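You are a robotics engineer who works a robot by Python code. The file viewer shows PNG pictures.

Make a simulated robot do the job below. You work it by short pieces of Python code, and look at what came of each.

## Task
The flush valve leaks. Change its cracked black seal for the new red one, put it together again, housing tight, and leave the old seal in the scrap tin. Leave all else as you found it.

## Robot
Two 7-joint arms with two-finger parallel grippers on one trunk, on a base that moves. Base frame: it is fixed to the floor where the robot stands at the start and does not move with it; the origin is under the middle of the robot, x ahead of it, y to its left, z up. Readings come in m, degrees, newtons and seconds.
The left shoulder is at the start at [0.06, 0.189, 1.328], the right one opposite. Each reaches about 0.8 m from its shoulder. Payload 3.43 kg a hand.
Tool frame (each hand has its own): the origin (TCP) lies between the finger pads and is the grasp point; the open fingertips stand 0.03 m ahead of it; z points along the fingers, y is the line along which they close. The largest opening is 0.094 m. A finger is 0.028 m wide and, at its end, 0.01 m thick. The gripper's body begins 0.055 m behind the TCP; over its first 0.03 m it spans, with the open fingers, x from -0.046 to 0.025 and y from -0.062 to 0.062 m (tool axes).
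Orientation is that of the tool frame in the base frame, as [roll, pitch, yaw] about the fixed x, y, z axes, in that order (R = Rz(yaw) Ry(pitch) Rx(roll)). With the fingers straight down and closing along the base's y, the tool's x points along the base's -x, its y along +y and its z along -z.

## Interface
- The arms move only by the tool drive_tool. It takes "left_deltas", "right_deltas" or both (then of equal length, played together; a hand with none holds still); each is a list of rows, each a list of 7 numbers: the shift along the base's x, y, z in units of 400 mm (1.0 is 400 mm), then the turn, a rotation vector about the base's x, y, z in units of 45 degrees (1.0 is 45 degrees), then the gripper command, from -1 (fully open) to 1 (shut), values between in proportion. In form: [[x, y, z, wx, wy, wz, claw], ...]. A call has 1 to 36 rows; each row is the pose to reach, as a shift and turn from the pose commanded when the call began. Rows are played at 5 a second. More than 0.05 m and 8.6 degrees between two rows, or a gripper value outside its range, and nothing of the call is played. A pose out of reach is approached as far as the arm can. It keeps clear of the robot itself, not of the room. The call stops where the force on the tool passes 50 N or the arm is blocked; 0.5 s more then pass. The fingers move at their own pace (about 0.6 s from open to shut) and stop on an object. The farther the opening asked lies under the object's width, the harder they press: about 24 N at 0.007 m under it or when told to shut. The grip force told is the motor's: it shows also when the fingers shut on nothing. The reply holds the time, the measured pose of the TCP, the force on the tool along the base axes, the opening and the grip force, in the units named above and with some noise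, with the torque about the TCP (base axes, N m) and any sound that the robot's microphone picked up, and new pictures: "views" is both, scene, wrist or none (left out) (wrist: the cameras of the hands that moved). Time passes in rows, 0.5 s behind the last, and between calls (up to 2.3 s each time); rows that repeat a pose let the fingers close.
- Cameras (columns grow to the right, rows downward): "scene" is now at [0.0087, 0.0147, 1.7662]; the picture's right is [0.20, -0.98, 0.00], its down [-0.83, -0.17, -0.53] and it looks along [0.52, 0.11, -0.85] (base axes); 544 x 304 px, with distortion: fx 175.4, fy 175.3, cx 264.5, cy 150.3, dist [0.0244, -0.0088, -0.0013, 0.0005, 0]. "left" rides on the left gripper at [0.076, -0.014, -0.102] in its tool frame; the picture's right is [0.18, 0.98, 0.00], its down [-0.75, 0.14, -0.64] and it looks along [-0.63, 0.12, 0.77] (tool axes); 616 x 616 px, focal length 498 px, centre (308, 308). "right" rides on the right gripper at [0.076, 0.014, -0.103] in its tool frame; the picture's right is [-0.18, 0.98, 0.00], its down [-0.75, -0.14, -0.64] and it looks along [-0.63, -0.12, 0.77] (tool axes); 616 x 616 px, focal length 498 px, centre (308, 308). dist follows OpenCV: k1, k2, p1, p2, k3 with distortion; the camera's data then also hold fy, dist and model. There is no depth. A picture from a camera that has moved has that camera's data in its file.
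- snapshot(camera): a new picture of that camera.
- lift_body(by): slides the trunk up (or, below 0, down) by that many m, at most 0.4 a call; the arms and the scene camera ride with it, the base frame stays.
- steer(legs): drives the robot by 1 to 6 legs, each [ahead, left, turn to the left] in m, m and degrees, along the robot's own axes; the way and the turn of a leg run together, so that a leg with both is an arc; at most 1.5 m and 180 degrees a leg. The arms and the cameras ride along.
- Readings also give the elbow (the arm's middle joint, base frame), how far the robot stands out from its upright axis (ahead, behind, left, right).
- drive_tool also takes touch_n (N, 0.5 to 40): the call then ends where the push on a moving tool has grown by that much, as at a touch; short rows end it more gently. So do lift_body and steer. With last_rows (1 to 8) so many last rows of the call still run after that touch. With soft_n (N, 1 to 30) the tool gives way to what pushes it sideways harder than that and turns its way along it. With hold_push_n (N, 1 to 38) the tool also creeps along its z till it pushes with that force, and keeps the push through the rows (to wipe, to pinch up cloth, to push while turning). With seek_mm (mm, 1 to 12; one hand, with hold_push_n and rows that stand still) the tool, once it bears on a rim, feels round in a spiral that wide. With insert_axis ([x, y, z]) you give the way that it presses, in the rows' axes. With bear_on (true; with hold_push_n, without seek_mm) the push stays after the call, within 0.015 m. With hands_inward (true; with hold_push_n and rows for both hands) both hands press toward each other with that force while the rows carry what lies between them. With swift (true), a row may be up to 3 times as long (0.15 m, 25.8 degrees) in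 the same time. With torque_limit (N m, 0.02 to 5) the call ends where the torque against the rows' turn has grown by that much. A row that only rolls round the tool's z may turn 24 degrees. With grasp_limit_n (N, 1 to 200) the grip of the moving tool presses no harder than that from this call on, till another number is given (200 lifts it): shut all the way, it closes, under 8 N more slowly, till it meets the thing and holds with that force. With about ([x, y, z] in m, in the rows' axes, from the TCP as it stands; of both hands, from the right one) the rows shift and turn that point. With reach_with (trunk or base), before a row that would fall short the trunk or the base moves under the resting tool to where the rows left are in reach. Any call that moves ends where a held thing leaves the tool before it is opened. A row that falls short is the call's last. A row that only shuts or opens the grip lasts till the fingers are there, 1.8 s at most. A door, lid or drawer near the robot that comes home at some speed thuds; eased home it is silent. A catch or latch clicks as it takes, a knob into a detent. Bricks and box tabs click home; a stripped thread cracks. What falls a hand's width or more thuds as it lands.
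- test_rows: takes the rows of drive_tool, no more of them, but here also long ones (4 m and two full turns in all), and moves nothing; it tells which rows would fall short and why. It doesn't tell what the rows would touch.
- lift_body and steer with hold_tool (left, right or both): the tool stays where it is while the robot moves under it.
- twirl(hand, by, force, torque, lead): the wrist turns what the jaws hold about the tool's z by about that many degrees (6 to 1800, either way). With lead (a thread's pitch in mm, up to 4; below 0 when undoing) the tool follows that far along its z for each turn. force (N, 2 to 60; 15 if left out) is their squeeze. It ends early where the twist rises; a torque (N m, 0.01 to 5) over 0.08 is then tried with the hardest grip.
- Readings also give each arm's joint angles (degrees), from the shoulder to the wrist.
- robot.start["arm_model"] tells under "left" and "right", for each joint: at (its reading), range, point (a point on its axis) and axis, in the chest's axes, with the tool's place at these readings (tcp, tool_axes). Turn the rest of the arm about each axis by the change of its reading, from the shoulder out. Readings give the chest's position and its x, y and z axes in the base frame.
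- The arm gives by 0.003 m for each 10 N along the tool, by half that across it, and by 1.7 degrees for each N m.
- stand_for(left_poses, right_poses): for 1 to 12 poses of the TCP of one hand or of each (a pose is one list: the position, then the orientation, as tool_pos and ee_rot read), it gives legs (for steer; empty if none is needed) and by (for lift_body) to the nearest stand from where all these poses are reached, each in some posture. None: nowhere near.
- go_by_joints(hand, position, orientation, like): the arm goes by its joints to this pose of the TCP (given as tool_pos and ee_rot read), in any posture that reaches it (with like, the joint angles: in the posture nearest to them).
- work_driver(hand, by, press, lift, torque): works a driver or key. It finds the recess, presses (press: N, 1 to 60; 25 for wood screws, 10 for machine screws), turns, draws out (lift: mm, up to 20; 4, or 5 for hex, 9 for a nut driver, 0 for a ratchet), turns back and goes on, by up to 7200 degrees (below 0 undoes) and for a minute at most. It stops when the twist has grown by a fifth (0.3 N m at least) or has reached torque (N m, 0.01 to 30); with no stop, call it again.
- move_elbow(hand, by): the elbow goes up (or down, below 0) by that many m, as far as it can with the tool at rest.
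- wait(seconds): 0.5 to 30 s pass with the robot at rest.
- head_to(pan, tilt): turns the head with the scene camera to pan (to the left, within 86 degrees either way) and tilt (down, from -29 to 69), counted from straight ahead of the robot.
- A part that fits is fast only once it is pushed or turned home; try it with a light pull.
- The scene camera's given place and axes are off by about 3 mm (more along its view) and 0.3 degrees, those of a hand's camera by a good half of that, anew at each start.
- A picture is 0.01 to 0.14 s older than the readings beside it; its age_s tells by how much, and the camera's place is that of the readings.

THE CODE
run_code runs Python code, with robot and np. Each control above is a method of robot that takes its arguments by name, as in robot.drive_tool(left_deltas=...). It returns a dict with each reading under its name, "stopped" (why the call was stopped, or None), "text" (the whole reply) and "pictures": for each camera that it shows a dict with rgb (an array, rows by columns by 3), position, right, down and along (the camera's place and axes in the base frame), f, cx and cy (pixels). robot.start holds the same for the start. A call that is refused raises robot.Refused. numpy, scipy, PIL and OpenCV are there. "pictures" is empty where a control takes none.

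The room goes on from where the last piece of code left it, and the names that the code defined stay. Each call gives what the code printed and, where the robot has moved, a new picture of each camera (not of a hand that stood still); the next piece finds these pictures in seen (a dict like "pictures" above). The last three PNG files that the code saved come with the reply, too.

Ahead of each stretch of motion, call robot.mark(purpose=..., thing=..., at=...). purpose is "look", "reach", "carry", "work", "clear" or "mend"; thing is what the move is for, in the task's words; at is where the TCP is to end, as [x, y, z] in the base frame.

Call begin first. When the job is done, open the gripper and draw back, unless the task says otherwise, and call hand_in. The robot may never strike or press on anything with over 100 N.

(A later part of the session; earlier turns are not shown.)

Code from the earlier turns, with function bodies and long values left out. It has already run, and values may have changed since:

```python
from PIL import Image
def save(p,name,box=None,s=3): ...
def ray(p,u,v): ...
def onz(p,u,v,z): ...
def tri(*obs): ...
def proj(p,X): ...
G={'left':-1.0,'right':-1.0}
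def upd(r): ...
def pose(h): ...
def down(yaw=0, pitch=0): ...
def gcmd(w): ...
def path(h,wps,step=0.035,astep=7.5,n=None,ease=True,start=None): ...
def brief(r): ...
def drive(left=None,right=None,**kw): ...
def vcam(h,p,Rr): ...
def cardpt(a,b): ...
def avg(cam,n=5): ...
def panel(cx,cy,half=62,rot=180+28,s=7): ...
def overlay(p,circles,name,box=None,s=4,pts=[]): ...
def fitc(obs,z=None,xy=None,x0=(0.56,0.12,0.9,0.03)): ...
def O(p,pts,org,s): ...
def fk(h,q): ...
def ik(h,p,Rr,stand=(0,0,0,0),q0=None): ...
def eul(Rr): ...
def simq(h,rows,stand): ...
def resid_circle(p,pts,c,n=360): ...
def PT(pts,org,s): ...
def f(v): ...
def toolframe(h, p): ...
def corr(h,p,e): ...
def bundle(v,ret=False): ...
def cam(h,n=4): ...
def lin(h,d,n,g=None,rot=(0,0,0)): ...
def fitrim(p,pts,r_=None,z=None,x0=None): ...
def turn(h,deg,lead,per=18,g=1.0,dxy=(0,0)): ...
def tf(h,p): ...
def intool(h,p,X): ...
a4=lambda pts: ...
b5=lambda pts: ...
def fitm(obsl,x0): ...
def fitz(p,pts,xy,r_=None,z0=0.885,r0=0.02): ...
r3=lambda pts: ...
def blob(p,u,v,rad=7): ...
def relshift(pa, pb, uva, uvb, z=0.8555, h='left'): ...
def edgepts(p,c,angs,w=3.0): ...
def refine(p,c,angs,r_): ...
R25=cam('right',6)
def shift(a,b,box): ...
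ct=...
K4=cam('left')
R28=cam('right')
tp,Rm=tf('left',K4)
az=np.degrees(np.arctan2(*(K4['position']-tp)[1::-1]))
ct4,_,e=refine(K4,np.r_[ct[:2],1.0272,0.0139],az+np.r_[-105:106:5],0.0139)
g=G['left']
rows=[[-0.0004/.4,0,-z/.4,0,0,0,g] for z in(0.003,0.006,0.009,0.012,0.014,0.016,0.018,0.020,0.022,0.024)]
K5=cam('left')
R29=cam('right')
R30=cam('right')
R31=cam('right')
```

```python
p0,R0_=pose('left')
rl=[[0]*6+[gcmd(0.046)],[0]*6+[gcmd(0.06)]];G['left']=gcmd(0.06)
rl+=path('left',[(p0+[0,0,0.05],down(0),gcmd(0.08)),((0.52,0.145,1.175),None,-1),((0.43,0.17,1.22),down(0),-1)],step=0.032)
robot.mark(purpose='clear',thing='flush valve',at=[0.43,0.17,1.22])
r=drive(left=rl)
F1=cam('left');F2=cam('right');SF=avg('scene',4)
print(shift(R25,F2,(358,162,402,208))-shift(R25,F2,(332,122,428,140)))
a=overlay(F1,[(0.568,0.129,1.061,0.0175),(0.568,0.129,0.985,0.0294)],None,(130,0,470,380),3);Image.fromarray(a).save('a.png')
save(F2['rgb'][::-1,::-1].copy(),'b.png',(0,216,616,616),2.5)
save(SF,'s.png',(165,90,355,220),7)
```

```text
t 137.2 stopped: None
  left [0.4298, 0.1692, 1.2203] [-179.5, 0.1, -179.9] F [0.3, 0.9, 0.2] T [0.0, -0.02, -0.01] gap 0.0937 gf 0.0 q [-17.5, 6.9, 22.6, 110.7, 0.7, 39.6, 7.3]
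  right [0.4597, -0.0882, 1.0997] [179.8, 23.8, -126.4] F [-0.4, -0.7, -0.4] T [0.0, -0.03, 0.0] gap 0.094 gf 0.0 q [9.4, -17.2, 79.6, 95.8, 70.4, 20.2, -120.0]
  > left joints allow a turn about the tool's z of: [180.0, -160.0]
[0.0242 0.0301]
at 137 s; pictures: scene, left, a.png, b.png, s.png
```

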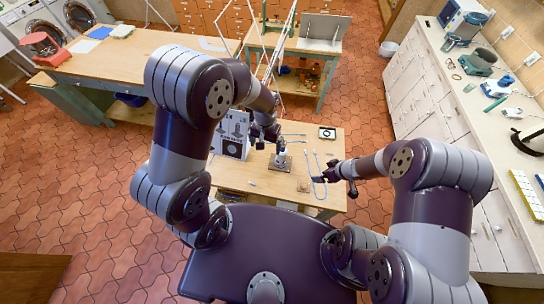

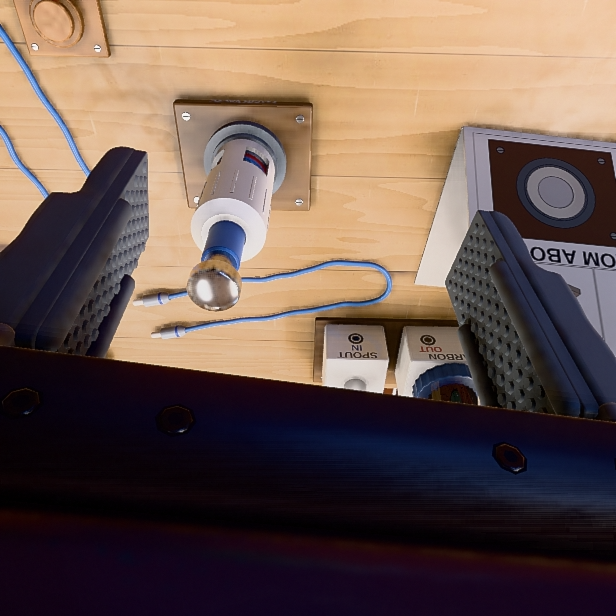

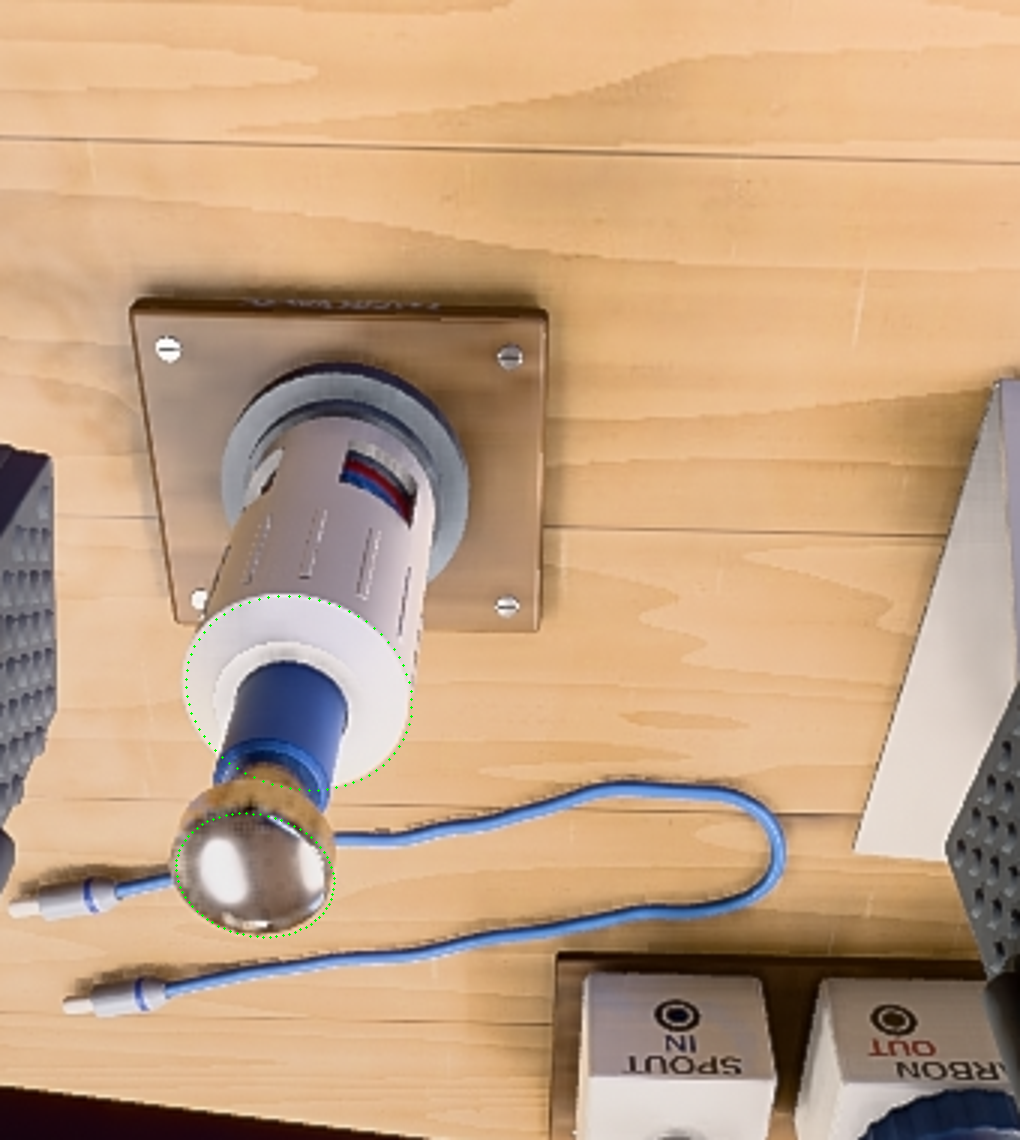

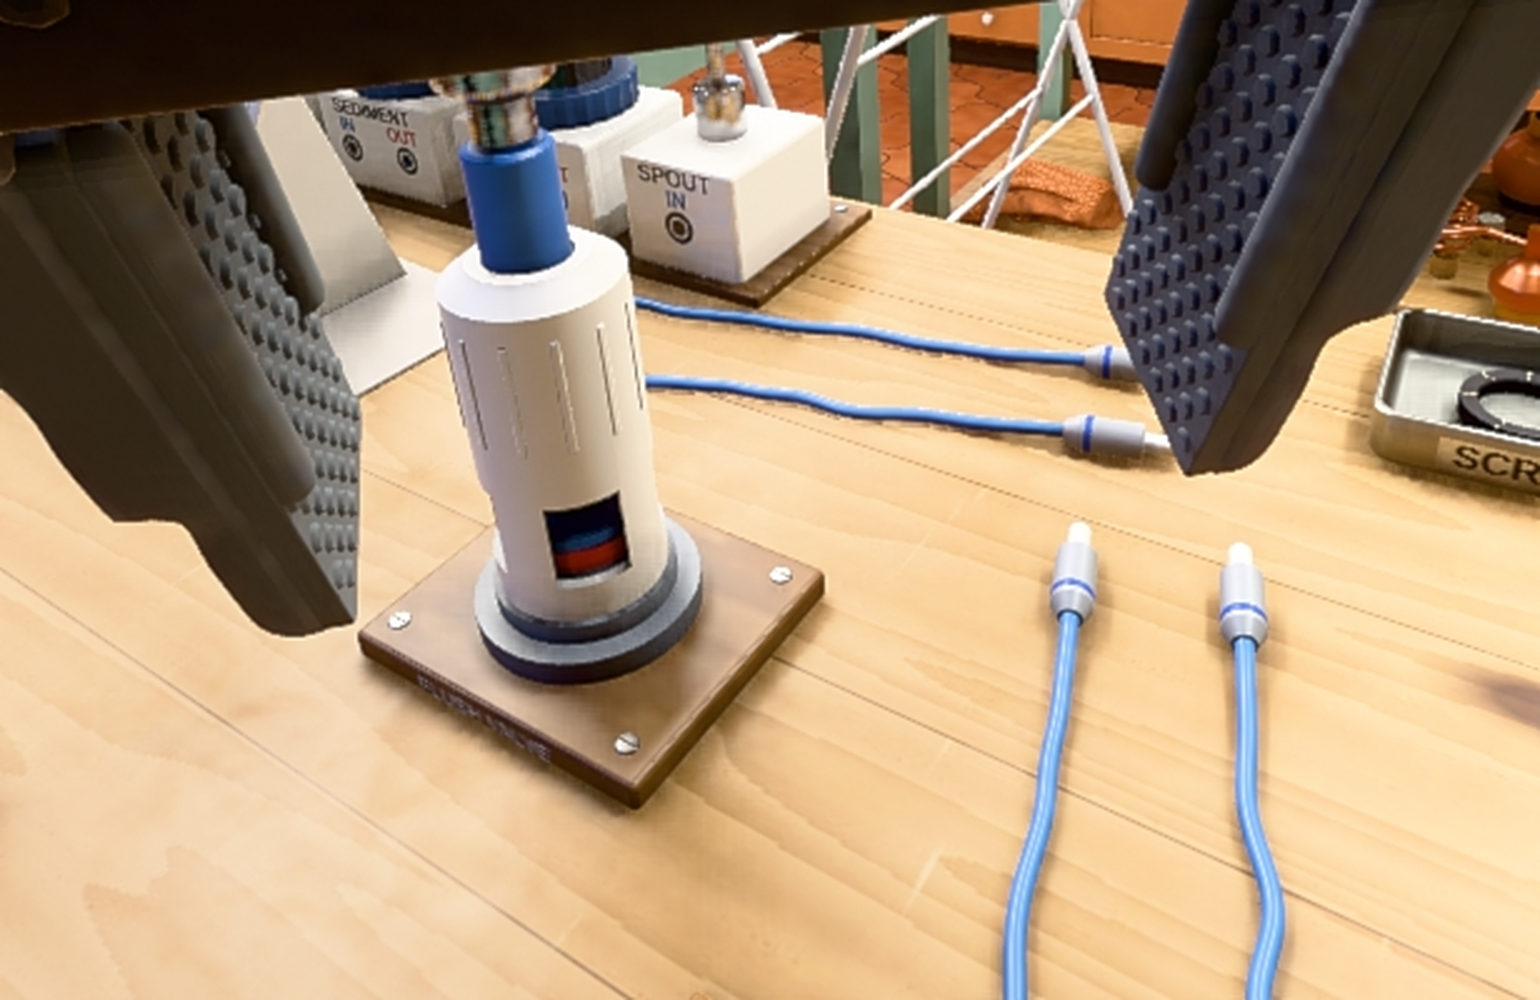

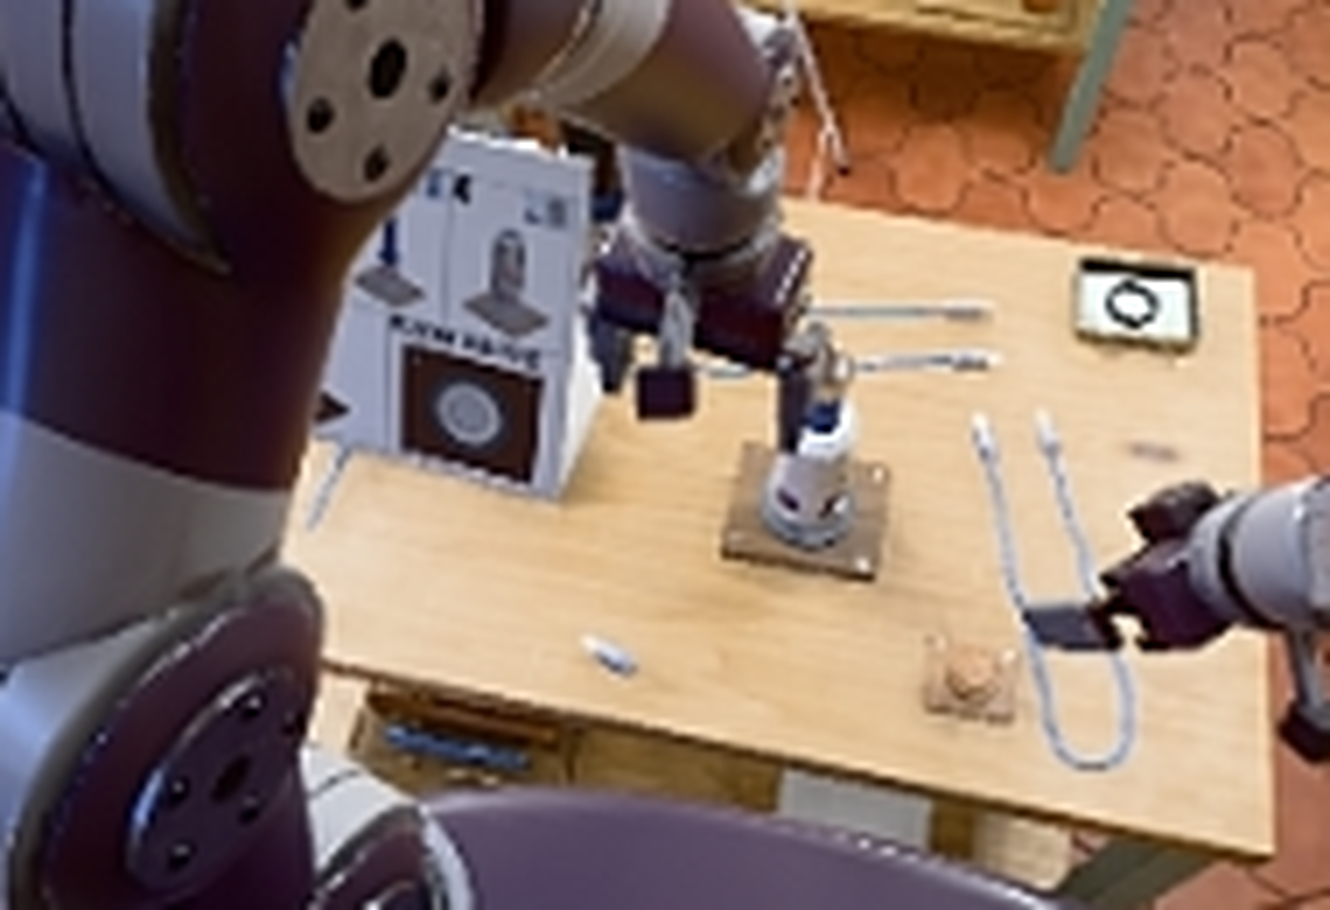

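Request:
hand_in()

```text
Handed in.
```

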